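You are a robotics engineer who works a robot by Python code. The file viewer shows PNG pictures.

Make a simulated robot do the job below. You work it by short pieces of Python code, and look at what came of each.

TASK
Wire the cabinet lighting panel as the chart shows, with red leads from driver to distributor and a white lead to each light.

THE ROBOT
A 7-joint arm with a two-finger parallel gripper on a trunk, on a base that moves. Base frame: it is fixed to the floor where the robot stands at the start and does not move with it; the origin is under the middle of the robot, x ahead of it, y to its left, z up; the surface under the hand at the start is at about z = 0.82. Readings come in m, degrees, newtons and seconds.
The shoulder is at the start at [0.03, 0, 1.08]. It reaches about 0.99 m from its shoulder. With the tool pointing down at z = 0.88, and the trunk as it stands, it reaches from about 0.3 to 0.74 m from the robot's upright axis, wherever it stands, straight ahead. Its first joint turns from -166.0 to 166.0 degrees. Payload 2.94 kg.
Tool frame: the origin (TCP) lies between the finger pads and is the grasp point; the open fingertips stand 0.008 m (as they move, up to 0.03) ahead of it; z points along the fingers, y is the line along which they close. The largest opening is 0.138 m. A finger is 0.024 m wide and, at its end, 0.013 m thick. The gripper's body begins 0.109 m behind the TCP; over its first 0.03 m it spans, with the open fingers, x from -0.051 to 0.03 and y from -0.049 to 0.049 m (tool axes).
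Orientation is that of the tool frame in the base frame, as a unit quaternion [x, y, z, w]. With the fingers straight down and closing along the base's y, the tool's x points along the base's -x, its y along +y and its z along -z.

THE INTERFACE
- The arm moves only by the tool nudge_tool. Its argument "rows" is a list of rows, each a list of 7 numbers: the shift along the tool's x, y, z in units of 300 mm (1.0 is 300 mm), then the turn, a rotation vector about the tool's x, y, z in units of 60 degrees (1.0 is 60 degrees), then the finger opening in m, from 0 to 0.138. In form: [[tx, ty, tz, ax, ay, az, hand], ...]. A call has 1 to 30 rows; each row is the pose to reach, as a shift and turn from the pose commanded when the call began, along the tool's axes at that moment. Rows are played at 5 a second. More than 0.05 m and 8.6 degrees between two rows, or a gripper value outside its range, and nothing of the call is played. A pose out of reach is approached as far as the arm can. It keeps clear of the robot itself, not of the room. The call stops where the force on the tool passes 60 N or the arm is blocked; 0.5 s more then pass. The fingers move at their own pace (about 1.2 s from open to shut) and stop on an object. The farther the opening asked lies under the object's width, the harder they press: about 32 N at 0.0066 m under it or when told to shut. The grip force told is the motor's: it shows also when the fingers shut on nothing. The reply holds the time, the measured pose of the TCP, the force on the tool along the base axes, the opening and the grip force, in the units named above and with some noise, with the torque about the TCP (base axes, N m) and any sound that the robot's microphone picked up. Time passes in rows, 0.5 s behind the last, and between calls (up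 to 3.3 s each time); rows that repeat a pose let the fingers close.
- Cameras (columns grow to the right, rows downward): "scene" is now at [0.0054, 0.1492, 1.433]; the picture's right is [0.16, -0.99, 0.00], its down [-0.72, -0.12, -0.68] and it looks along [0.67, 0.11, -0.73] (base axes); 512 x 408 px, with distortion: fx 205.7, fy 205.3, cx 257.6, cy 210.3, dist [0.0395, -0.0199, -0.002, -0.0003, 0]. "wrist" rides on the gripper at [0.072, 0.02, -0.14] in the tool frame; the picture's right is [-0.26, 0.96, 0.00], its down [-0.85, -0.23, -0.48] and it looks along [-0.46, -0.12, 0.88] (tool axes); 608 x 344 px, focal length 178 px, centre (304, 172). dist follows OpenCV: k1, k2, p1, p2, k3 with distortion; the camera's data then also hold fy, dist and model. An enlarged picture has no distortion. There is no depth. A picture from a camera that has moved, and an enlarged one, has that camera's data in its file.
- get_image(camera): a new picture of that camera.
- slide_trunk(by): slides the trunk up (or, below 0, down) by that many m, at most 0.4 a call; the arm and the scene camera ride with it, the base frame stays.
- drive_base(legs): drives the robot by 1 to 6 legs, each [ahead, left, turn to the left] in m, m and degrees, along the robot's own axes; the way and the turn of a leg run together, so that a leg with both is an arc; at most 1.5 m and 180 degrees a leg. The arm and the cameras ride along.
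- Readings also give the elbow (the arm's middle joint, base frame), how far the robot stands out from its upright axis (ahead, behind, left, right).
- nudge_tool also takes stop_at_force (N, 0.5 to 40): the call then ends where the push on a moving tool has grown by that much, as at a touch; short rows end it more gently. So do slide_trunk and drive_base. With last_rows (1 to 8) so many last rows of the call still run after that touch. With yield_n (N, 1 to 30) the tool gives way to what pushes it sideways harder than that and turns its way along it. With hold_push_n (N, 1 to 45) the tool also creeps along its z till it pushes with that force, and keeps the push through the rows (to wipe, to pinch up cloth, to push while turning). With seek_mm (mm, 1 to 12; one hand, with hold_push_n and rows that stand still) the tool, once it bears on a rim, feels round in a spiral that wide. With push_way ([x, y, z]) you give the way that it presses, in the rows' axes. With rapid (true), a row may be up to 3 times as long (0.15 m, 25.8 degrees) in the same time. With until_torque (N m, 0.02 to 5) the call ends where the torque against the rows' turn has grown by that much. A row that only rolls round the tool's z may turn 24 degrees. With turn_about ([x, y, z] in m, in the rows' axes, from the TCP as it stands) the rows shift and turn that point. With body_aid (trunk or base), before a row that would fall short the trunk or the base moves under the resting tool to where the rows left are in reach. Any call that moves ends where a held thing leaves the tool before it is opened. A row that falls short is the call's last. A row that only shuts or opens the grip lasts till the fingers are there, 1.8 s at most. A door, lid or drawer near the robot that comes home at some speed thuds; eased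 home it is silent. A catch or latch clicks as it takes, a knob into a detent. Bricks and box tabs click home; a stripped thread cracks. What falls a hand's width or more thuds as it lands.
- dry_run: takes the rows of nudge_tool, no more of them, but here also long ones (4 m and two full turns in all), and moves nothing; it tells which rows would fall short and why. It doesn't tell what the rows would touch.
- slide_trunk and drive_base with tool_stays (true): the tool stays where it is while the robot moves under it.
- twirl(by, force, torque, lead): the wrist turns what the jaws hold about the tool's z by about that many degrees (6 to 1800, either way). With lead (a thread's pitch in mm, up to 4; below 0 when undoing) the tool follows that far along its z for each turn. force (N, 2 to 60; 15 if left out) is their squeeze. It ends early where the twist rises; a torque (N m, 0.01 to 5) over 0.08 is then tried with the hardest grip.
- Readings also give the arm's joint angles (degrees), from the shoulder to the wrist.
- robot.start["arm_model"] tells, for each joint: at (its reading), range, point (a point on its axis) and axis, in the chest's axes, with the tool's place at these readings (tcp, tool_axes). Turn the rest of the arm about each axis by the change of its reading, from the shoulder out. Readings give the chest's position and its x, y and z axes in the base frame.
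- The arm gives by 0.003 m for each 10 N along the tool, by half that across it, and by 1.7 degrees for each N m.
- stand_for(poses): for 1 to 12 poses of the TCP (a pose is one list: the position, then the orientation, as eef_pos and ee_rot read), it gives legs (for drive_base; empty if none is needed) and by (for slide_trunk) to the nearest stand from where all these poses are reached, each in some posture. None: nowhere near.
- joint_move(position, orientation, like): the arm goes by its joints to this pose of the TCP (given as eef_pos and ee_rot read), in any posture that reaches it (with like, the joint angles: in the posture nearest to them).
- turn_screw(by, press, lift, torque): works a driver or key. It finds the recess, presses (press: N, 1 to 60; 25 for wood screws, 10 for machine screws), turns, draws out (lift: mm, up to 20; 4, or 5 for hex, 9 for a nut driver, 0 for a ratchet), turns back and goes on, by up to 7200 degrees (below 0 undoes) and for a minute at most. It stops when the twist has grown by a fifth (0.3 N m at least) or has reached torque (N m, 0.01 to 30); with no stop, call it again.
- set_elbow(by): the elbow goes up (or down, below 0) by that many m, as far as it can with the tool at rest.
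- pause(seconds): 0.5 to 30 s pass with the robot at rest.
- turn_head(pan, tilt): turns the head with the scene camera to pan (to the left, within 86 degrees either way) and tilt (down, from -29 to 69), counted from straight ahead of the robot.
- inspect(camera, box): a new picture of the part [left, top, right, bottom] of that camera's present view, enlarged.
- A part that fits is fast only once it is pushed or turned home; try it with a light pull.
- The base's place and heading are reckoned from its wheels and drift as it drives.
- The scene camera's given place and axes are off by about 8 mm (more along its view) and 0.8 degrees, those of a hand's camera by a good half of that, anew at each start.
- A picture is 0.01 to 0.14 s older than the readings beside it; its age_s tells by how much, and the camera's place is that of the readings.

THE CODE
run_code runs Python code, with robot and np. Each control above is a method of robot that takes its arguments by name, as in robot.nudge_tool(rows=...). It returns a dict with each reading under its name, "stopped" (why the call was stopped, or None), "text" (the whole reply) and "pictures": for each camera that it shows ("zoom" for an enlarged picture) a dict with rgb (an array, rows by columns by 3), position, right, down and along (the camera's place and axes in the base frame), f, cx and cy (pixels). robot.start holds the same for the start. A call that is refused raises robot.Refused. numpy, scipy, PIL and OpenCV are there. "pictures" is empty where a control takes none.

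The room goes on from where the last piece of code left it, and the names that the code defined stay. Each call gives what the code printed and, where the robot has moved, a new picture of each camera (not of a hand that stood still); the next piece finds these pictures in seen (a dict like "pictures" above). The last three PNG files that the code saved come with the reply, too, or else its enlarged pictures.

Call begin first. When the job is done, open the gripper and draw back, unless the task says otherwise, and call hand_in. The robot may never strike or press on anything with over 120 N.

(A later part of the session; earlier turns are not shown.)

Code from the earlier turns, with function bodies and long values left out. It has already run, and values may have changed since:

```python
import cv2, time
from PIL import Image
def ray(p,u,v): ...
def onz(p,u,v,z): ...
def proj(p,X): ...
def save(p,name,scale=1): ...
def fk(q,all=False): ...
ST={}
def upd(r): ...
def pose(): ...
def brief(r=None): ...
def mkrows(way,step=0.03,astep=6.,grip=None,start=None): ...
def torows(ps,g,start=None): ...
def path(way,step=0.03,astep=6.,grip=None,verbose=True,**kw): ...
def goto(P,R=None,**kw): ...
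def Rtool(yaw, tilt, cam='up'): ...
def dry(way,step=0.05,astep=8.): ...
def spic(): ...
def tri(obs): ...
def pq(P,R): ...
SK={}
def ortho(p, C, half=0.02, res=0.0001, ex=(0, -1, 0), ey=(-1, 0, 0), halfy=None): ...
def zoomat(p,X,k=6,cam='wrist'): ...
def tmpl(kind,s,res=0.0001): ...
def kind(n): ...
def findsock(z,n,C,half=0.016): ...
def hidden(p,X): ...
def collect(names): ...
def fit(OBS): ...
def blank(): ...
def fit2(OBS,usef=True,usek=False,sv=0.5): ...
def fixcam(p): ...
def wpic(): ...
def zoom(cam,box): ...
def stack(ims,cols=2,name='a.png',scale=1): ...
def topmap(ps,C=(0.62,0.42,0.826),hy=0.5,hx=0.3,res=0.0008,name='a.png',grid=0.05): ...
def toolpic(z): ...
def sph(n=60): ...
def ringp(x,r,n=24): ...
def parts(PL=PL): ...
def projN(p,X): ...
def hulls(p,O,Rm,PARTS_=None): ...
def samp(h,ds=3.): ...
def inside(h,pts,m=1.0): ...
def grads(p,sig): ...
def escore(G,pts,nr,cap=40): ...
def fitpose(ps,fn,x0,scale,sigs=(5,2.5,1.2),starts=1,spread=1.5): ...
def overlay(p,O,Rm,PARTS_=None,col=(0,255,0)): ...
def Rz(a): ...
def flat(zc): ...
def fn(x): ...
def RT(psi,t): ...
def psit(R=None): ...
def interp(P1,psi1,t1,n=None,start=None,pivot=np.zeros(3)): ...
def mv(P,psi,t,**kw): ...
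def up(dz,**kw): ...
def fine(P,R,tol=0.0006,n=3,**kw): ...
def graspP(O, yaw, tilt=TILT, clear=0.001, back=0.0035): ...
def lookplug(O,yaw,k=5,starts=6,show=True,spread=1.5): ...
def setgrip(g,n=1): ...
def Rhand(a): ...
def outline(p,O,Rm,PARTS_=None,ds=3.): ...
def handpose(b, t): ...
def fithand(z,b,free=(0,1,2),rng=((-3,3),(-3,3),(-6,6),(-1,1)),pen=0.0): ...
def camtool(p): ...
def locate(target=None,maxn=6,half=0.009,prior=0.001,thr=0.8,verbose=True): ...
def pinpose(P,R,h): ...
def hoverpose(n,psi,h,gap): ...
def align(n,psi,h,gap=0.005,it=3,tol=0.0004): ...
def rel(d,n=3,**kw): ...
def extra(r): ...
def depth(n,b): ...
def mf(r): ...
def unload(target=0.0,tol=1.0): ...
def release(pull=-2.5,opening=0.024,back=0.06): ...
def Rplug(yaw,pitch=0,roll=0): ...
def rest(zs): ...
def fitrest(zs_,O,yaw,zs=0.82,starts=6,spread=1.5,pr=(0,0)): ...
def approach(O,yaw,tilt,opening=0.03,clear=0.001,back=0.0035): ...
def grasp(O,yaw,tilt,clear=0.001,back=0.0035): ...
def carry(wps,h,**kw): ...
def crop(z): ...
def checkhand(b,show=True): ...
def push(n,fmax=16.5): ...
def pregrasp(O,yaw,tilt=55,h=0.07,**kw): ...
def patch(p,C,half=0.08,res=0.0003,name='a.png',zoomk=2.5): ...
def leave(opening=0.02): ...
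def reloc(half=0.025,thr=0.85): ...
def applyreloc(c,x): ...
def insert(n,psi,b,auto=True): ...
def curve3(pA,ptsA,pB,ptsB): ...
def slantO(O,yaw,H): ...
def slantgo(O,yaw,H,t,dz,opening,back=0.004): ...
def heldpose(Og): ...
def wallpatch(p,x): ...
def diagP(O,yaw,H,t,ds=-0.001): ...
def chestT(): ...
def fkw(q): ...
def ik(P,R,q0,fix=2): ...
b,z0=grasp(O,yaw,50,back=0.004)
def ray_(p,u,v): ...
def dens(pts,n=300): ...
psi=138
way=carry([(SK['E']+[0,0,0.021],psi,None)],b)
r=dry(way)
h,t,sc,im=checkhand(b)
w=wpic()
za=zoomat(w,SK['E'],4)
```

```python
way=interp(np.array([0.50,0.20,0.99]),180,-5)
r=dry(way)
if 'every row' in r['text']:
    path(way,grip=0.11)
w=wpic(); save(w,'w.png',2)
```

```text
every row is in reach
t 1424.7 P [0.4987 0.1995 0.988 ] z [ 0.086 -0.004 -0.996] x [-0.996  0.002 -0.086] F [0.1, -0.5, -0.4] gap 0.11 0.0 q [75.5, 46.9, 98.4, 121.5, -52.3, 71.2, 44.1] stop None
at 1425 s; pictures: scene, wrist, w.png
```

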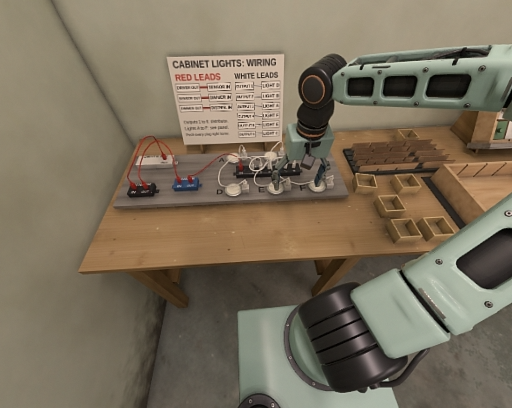

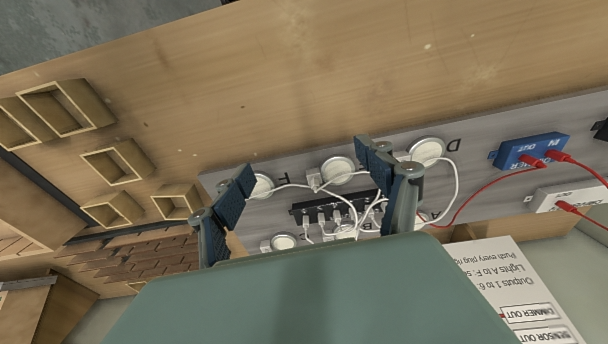

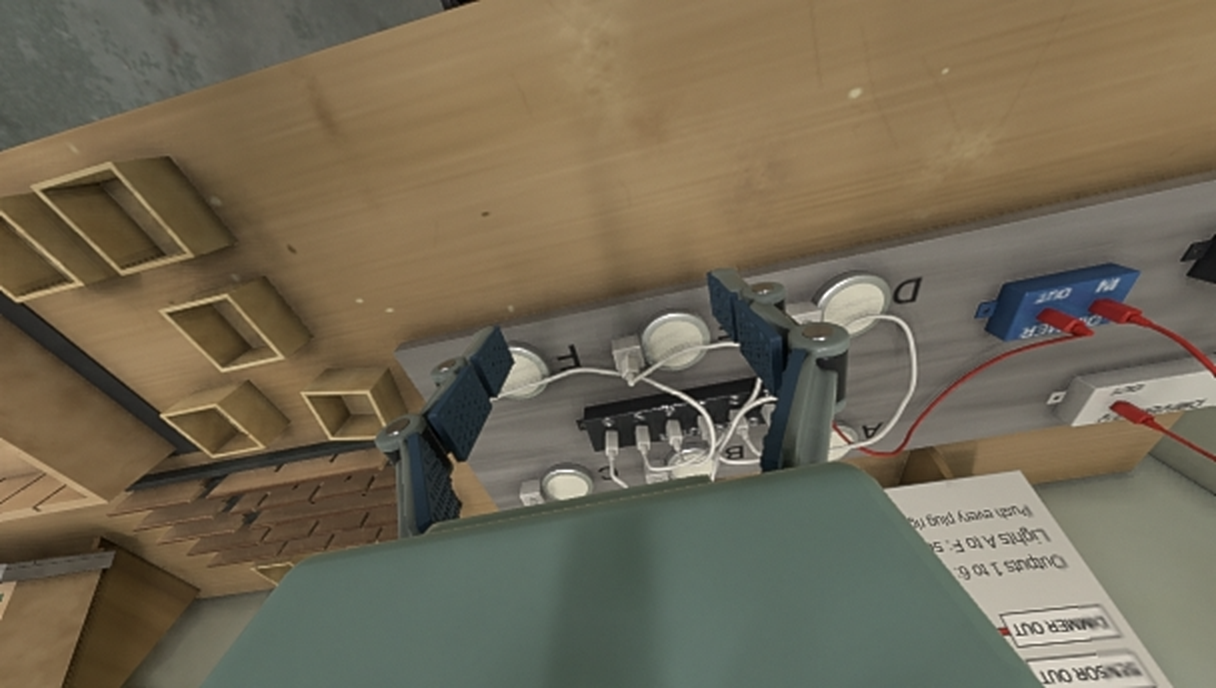

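```python
print({k:v for k,v in ST.items() if 'elbow' in k})
s=spic()
z1=zoomat(s,SK['d3']+[0,0,0.02],4,'scene'); z2=zoomat(s,np.array([0.70,0.65,0.9]),4,'scene'); z3=zoomat(s,np.array([0.92,0.4,1.0]),3.5,'scene')
save(z1,'z1.png',2); save(z2,'z2.png',2); save(z3,'z3.png',2)
```

```text
{'elbow': [0.2073, -0.0146, 1.331]}
at 1425 s; pictures: z1.png, z2.png, z3.png
```

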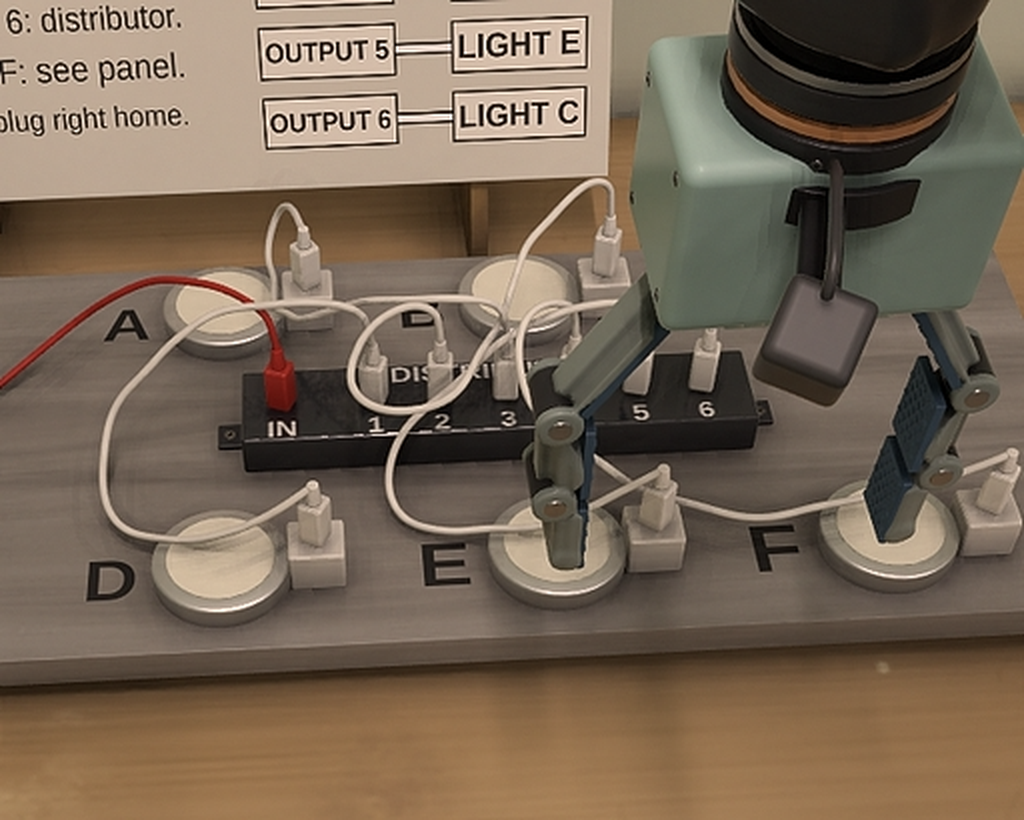

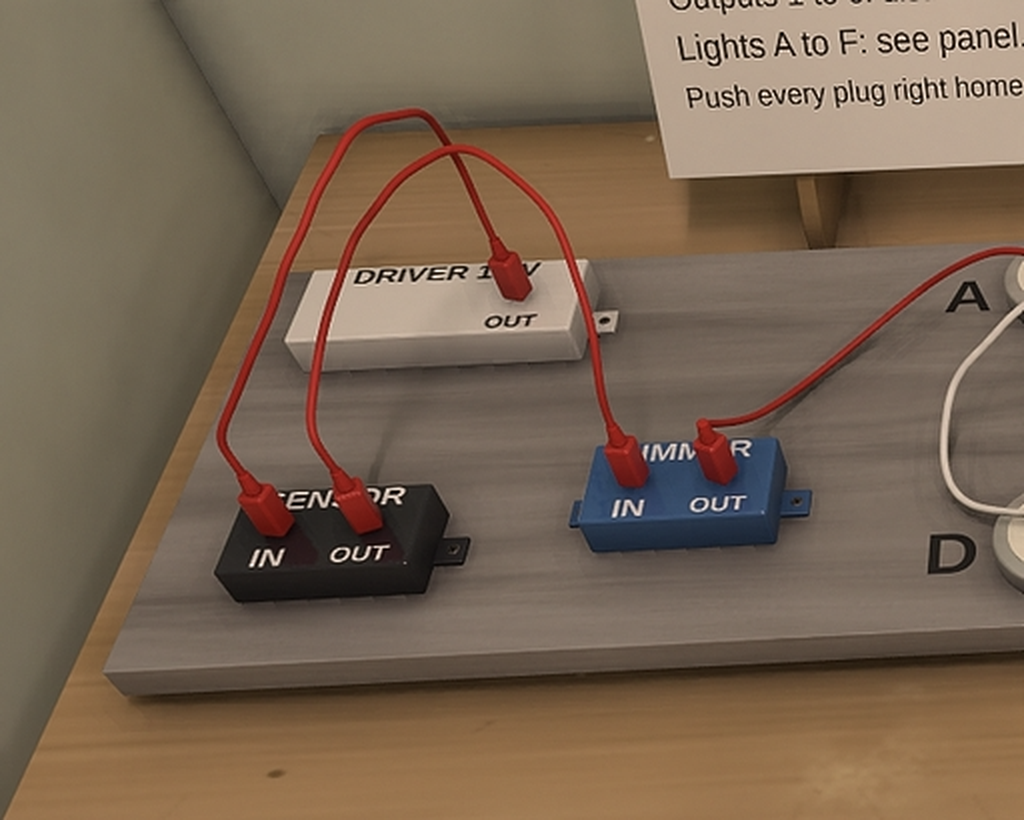

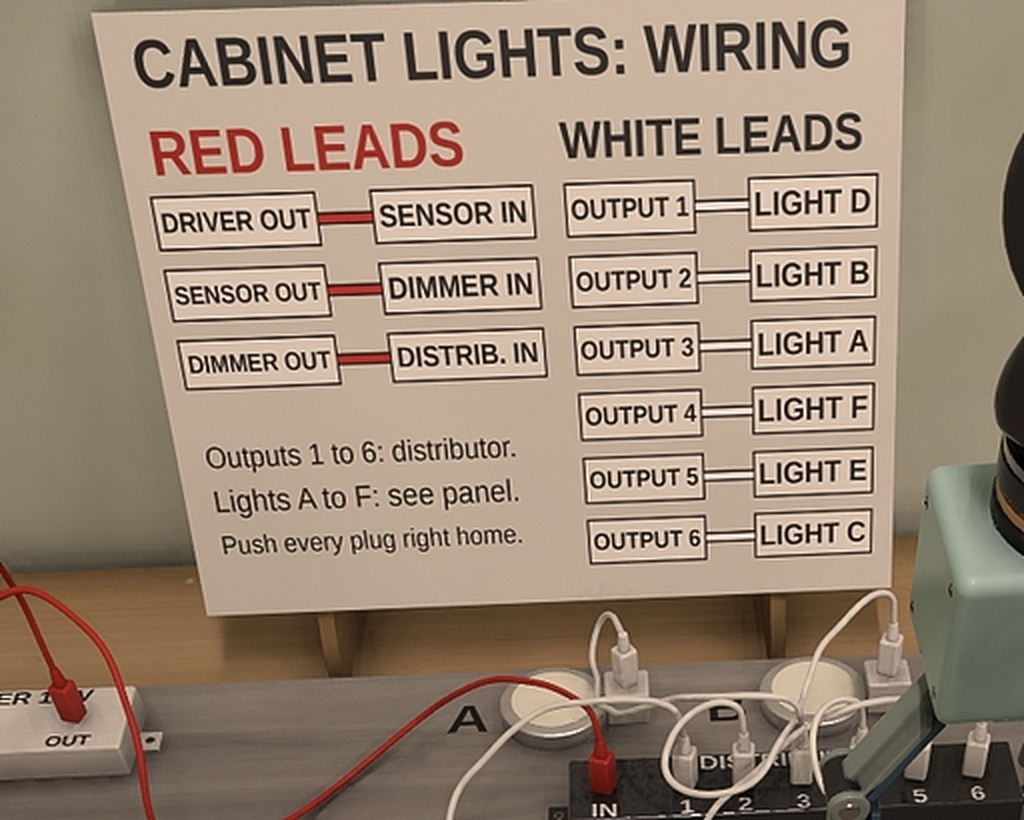

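```python
way=interp(np.array([0.52,0.15,0.94]),180,-35)
r=dry(way)
if 'every row' in r['text']:
    path(way,grip=0.13,stop_at_force=5)
print(ST['elbow'])
w=wpic(); save(w,'w.png',2)
def seatviews(names,name,k=6,half=70):
    w=wpic(); ims=[]
    for n in names:
        X=SK[n]+[0,0,0.012]; z=zoomat(w,X,k)
        if z is None: continue
        u,v=proj(z,X); im=Image.fromarray(np.array(z['rgb']).astype(np.uint8)).crop((int(u-half),int(v-half),int(u+half),int(v+half))).resize((400,400),Image.LANCZOS).rotate(180)
        im=np.array(im).copy(); cv2.putText(im,n,(5,25),0,0.9,(255,255,0),2); ims.append(im)
    stack(ims,4,name=name)
import cv2
seatviews(['A','B','C','F','d3','d4','d5','d6','E','d2','d1','dIN'],'seat.png')
```

```text
every row is in reach
t 1428.1 P [0.52   0.1501 0.9404] z [ 0.572  0.    -0.82 ] x [-0.82   0.    -0.572] F [0.3, -1.1, -0.1] gap 0.1301 0.0 q [95.9, 47.9, 95.9, 145.2, -97.1, 38.6, 68.1] stop None
[0.1144, -0.0367, 1.327]
at 1428 s; pictures: scene, wrist, w.png, seat.png
```

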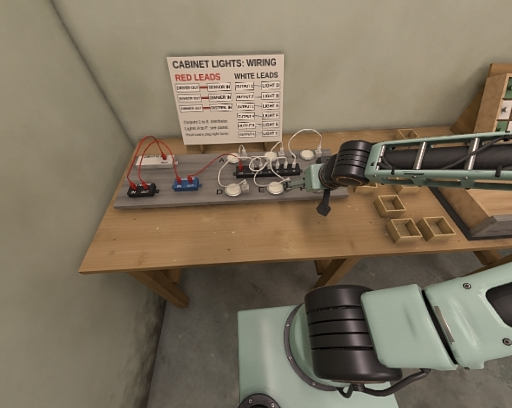

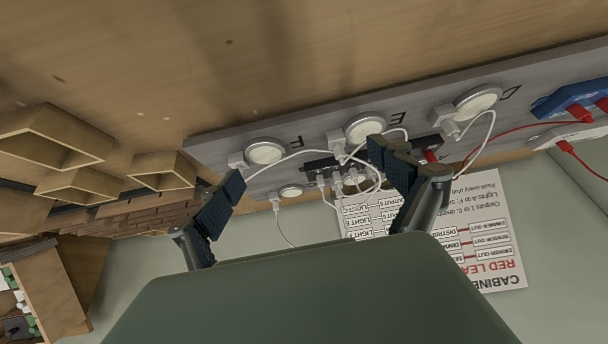

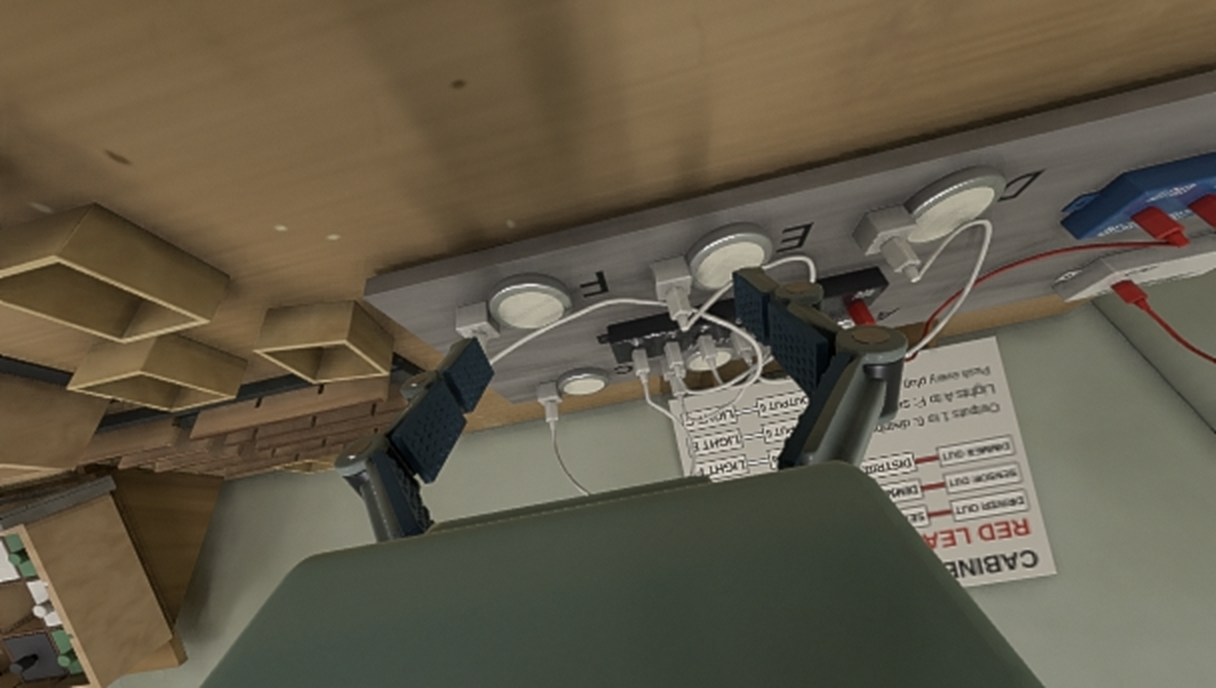

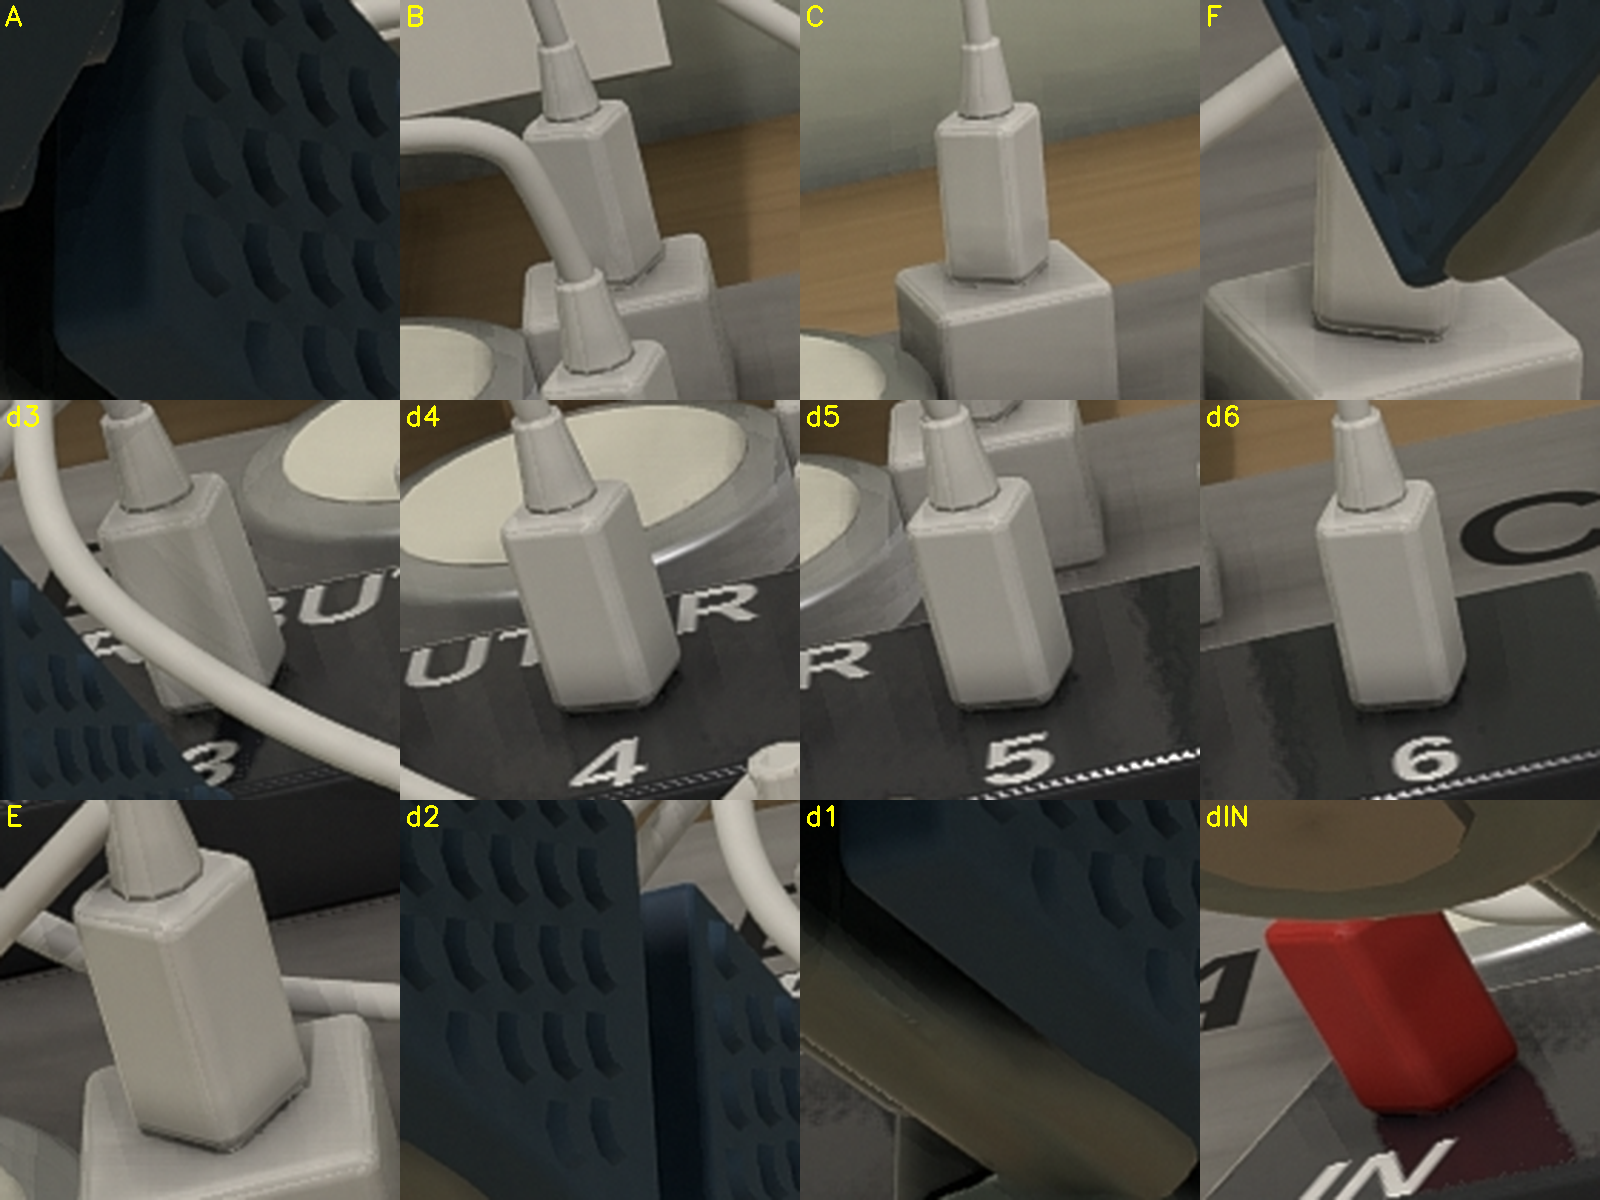

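```python
way=interp(np.array([0.52,0.33,0.945]),180,-30)
r=dry(way)
if 'every row' in r['text']:
    path(way,grip=0.13,stop_at_force=5)
print(ST['elbow'])
seatviews(['A','D','d1','d2','d3','dIN','dimO','dimI'],'seat.png',half=80)
```

```text
every row is in reach
t 1435.7 P [0.5214 0.3294 0.9451] z [ 0.5   -0.003 -0.866] x [-0.866  0.005 -0.5  ] F [0.7, 0.5, -0.2] gap 0.1301 0.1 q [57.8, 37.5, 93.0, 139.8, -86.6, 49.4, 93.4] stop None
[0.2553, 0.059, 1.3662]
at 1436 s; pictures: scene, wrist, seat.png
```

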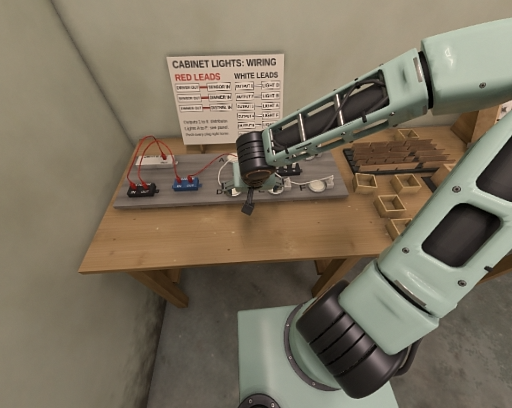

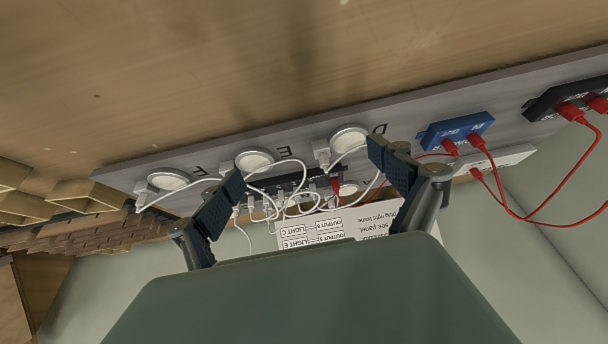

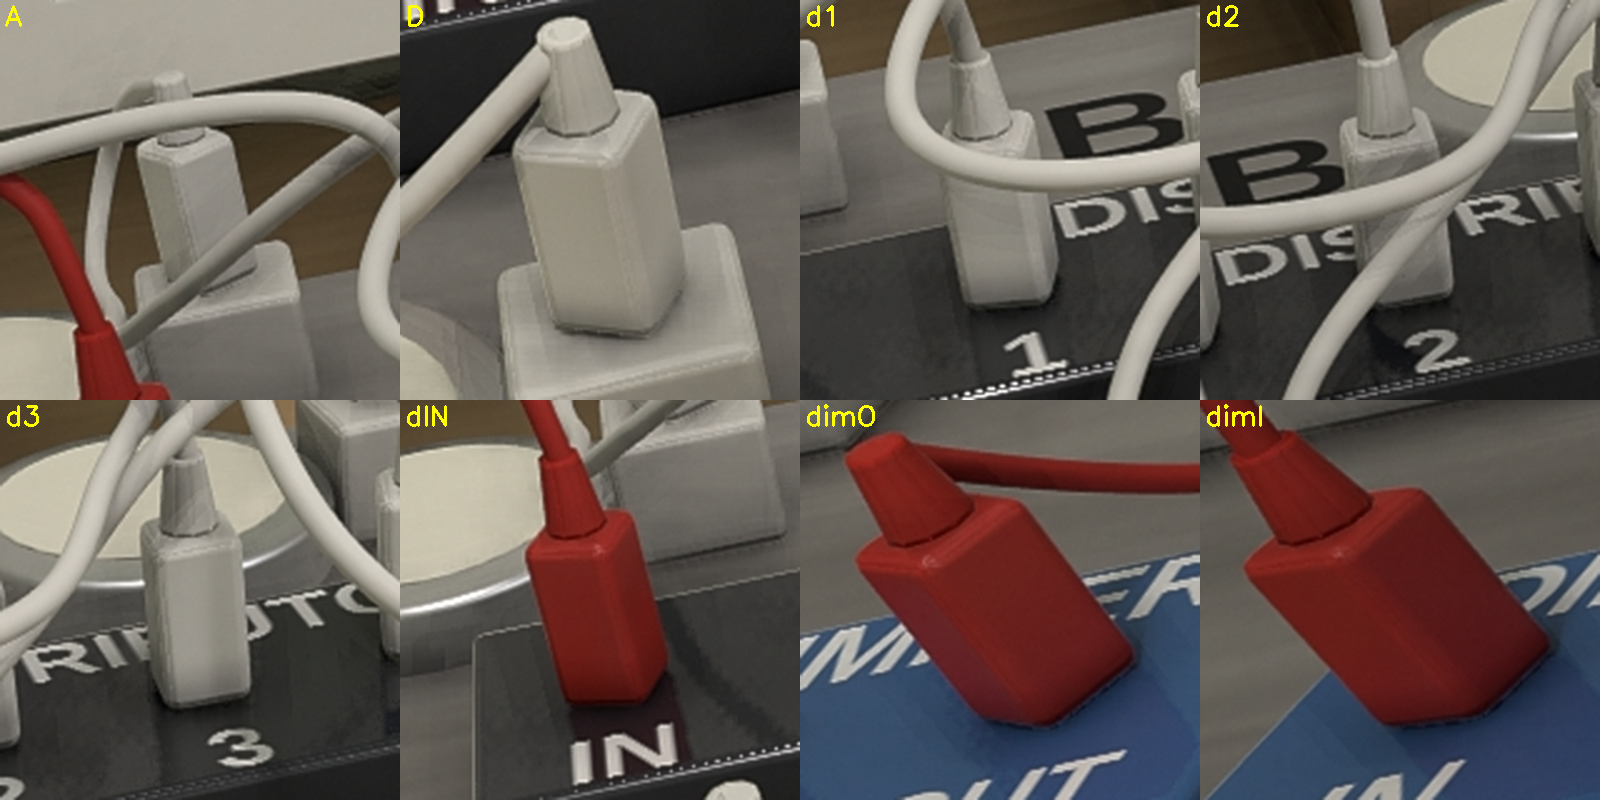

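```python
seatviews(['drv','senO','senI','F'],'seat.png',half=130)
way=interp(np.array([0.47,0.20,1.06]),180,-5)
r=dry(way)
if 'every row' in r['text']:
    path(way,grip=0.13)
print(ST['elbow'])
s=spic(); save(s,'s.png',2)
```

```text
every row is in reach
t 1437.5 P [0.4716 0.1999 1.0605] z [ 0.088  0.006 -0.996] x [-0.996 -0.01  -0.088] F [-0.2, 0.5, 0.0] gap 0.1301 0.0 q [81.0, 50.8, 113.6, 118.9, -48.6, 84.1, 44.8] stop None
[0.1809, -0.0307, 1.3201]
at 1437 s; pictures: scene, wrist, seat.png, s.png
```

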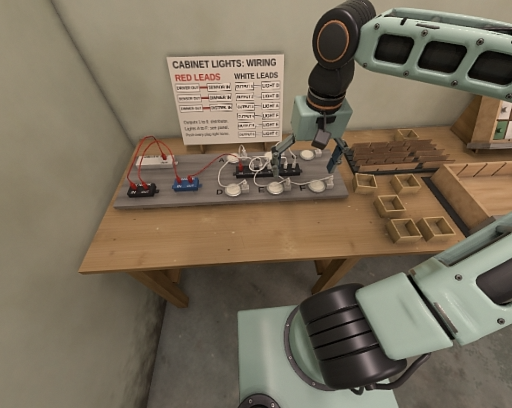

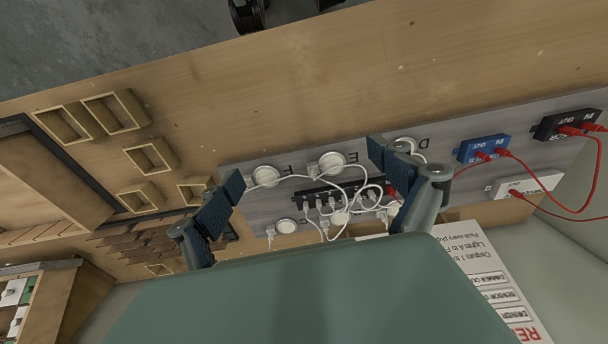

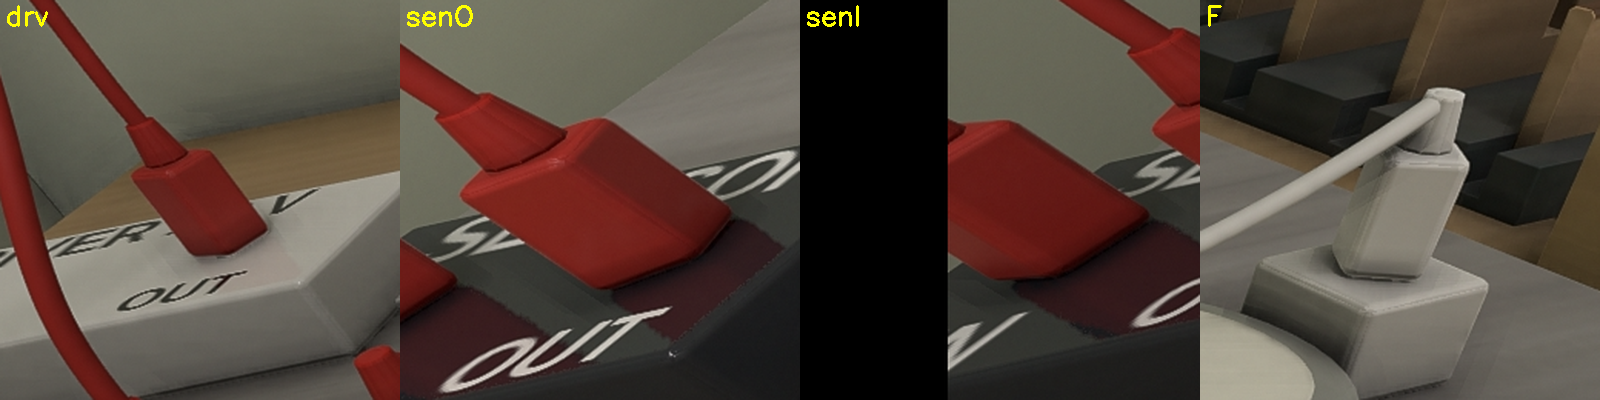

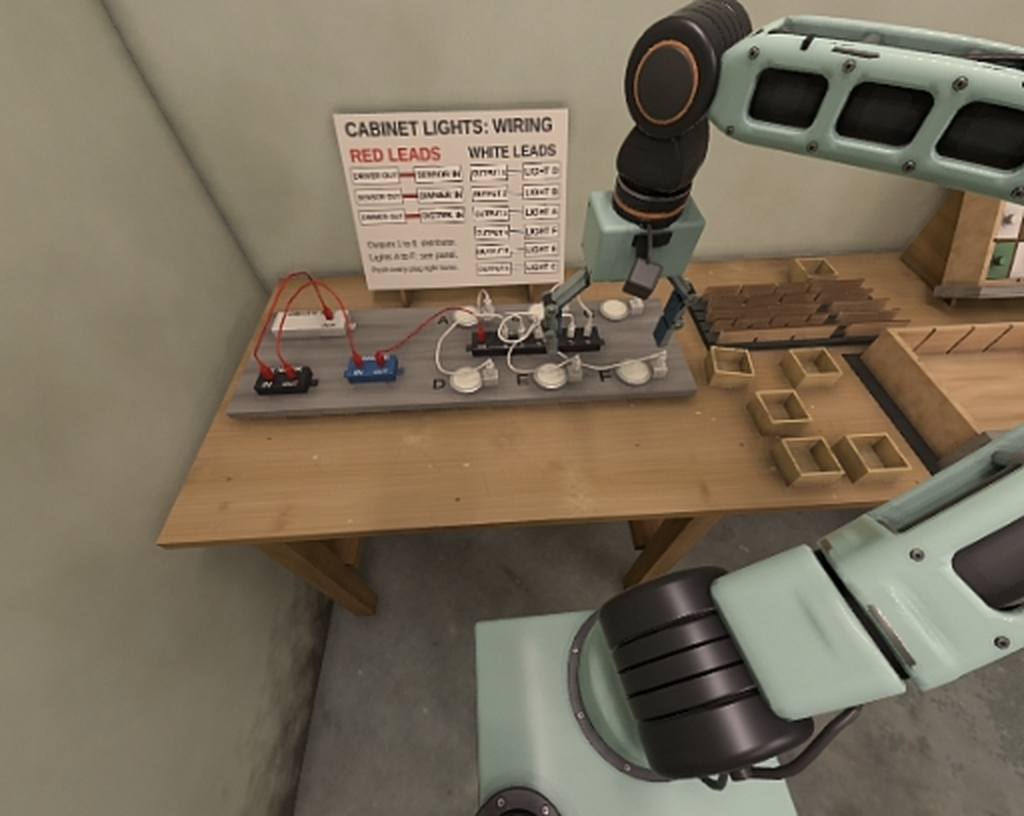

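```python
way=interp(np.array([0.46,0.10,1.08]),180,-5)
r=dry(way)
if 'every row' in r['text']:
    path(way,grip=0.13)
print(ST['elbow'])
s=spic()
z1=zoomat(s,SK['d4']+[0,0,0.02],4.2,'scene'); save(z1,'z1.png',2.5)
stack([robot.start['pictures']['scene'],s],2,name='cmp.png',scale=2)
```

```text
every row is in reach
t 1438.7 P [0.4574 0.1009 1.0807] z [ 0.088 -0.004 -0.996] x [-0.996  0.006 -0.088] F [-1.1, 0.3, 0.2] gap 0.1301 0.1 q [92.0, 56.5, 116.5, 114.9, -51.6, 91.8, 32.8] stop None
[0.1278, -0.0613, 1.2952]
at 1439 s; pictures: scene, wrist, z1.png
```

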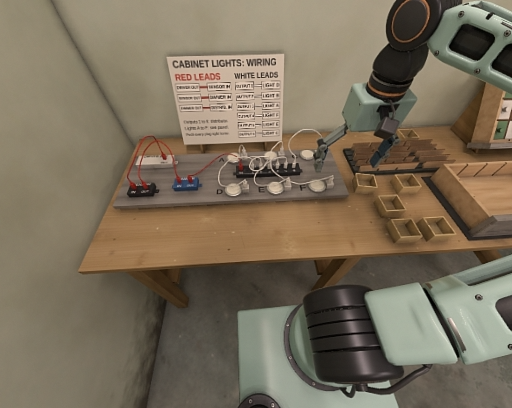

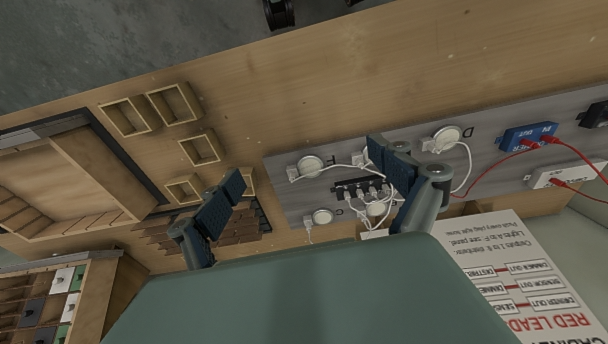

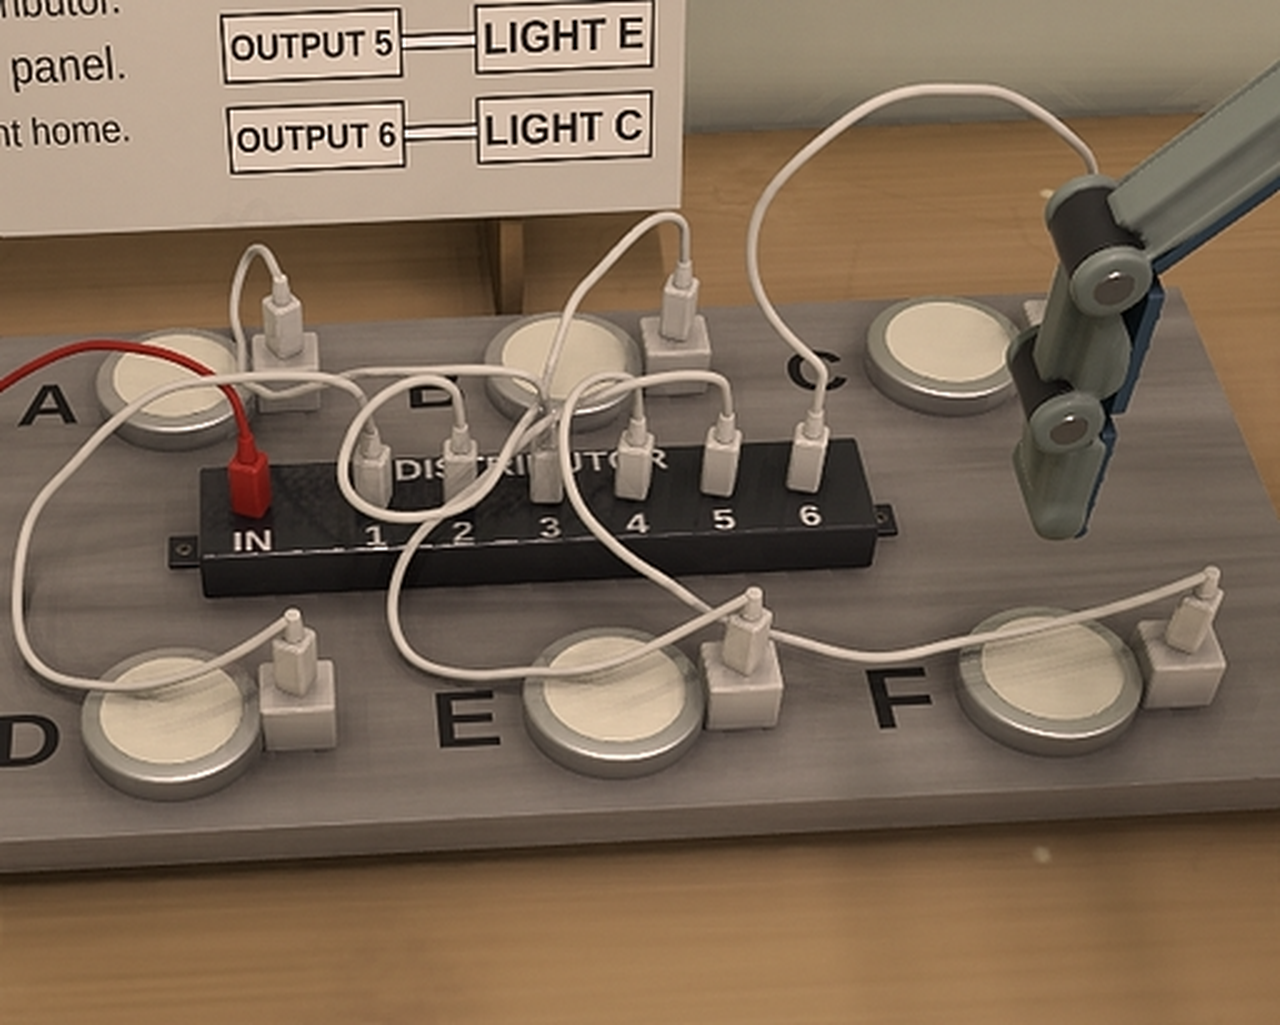

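```python
save(robot.start['pictures']['scene'],'st.png',2); save(s,'now.png',2)
```

```text
at 1439 s; pictures: st.png, now.png
```

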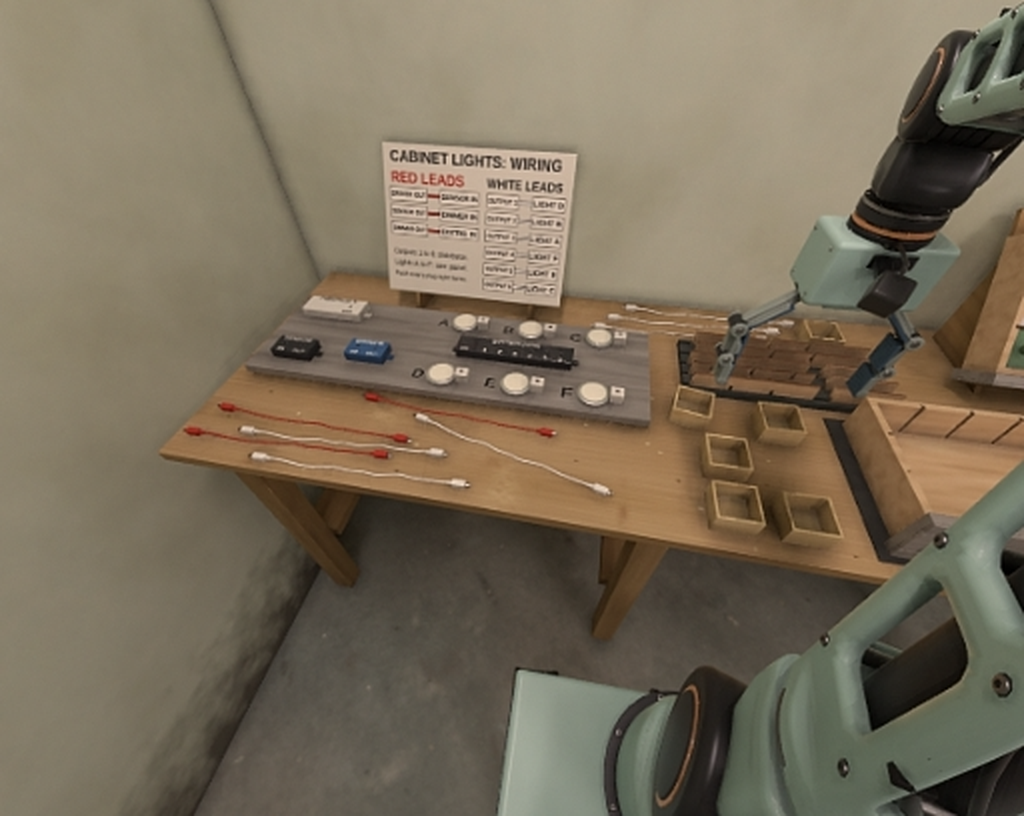

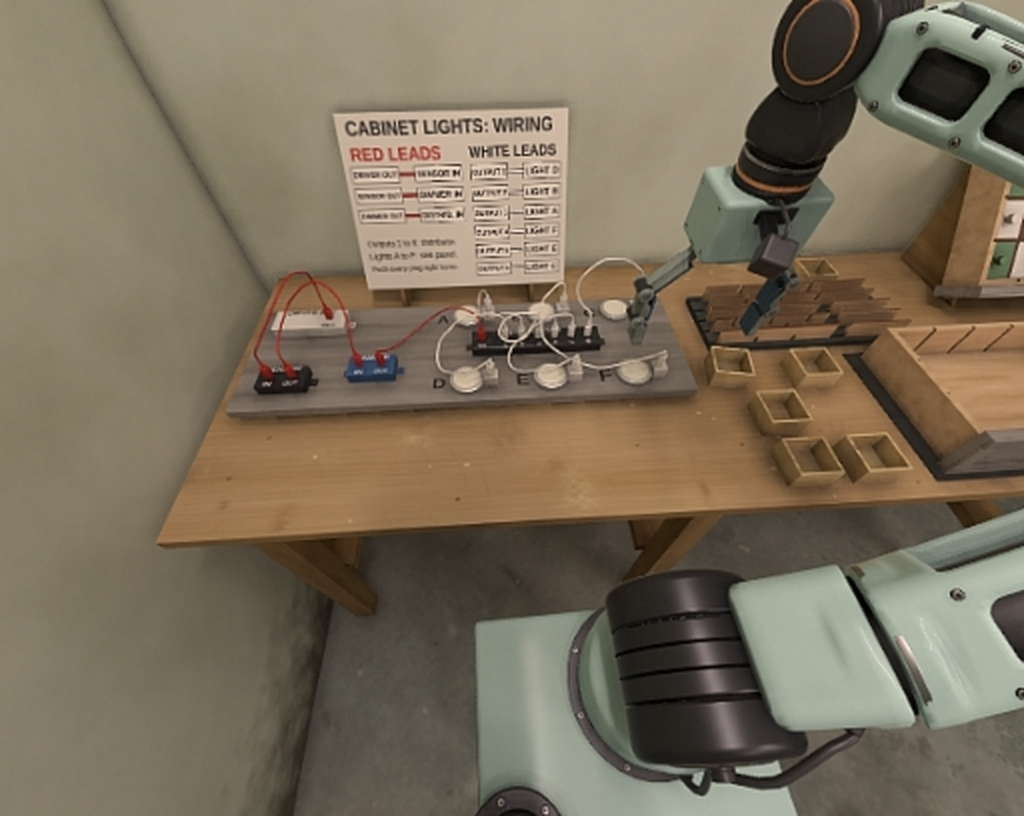

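Request:
hand_in()

```text
Handed in.
```

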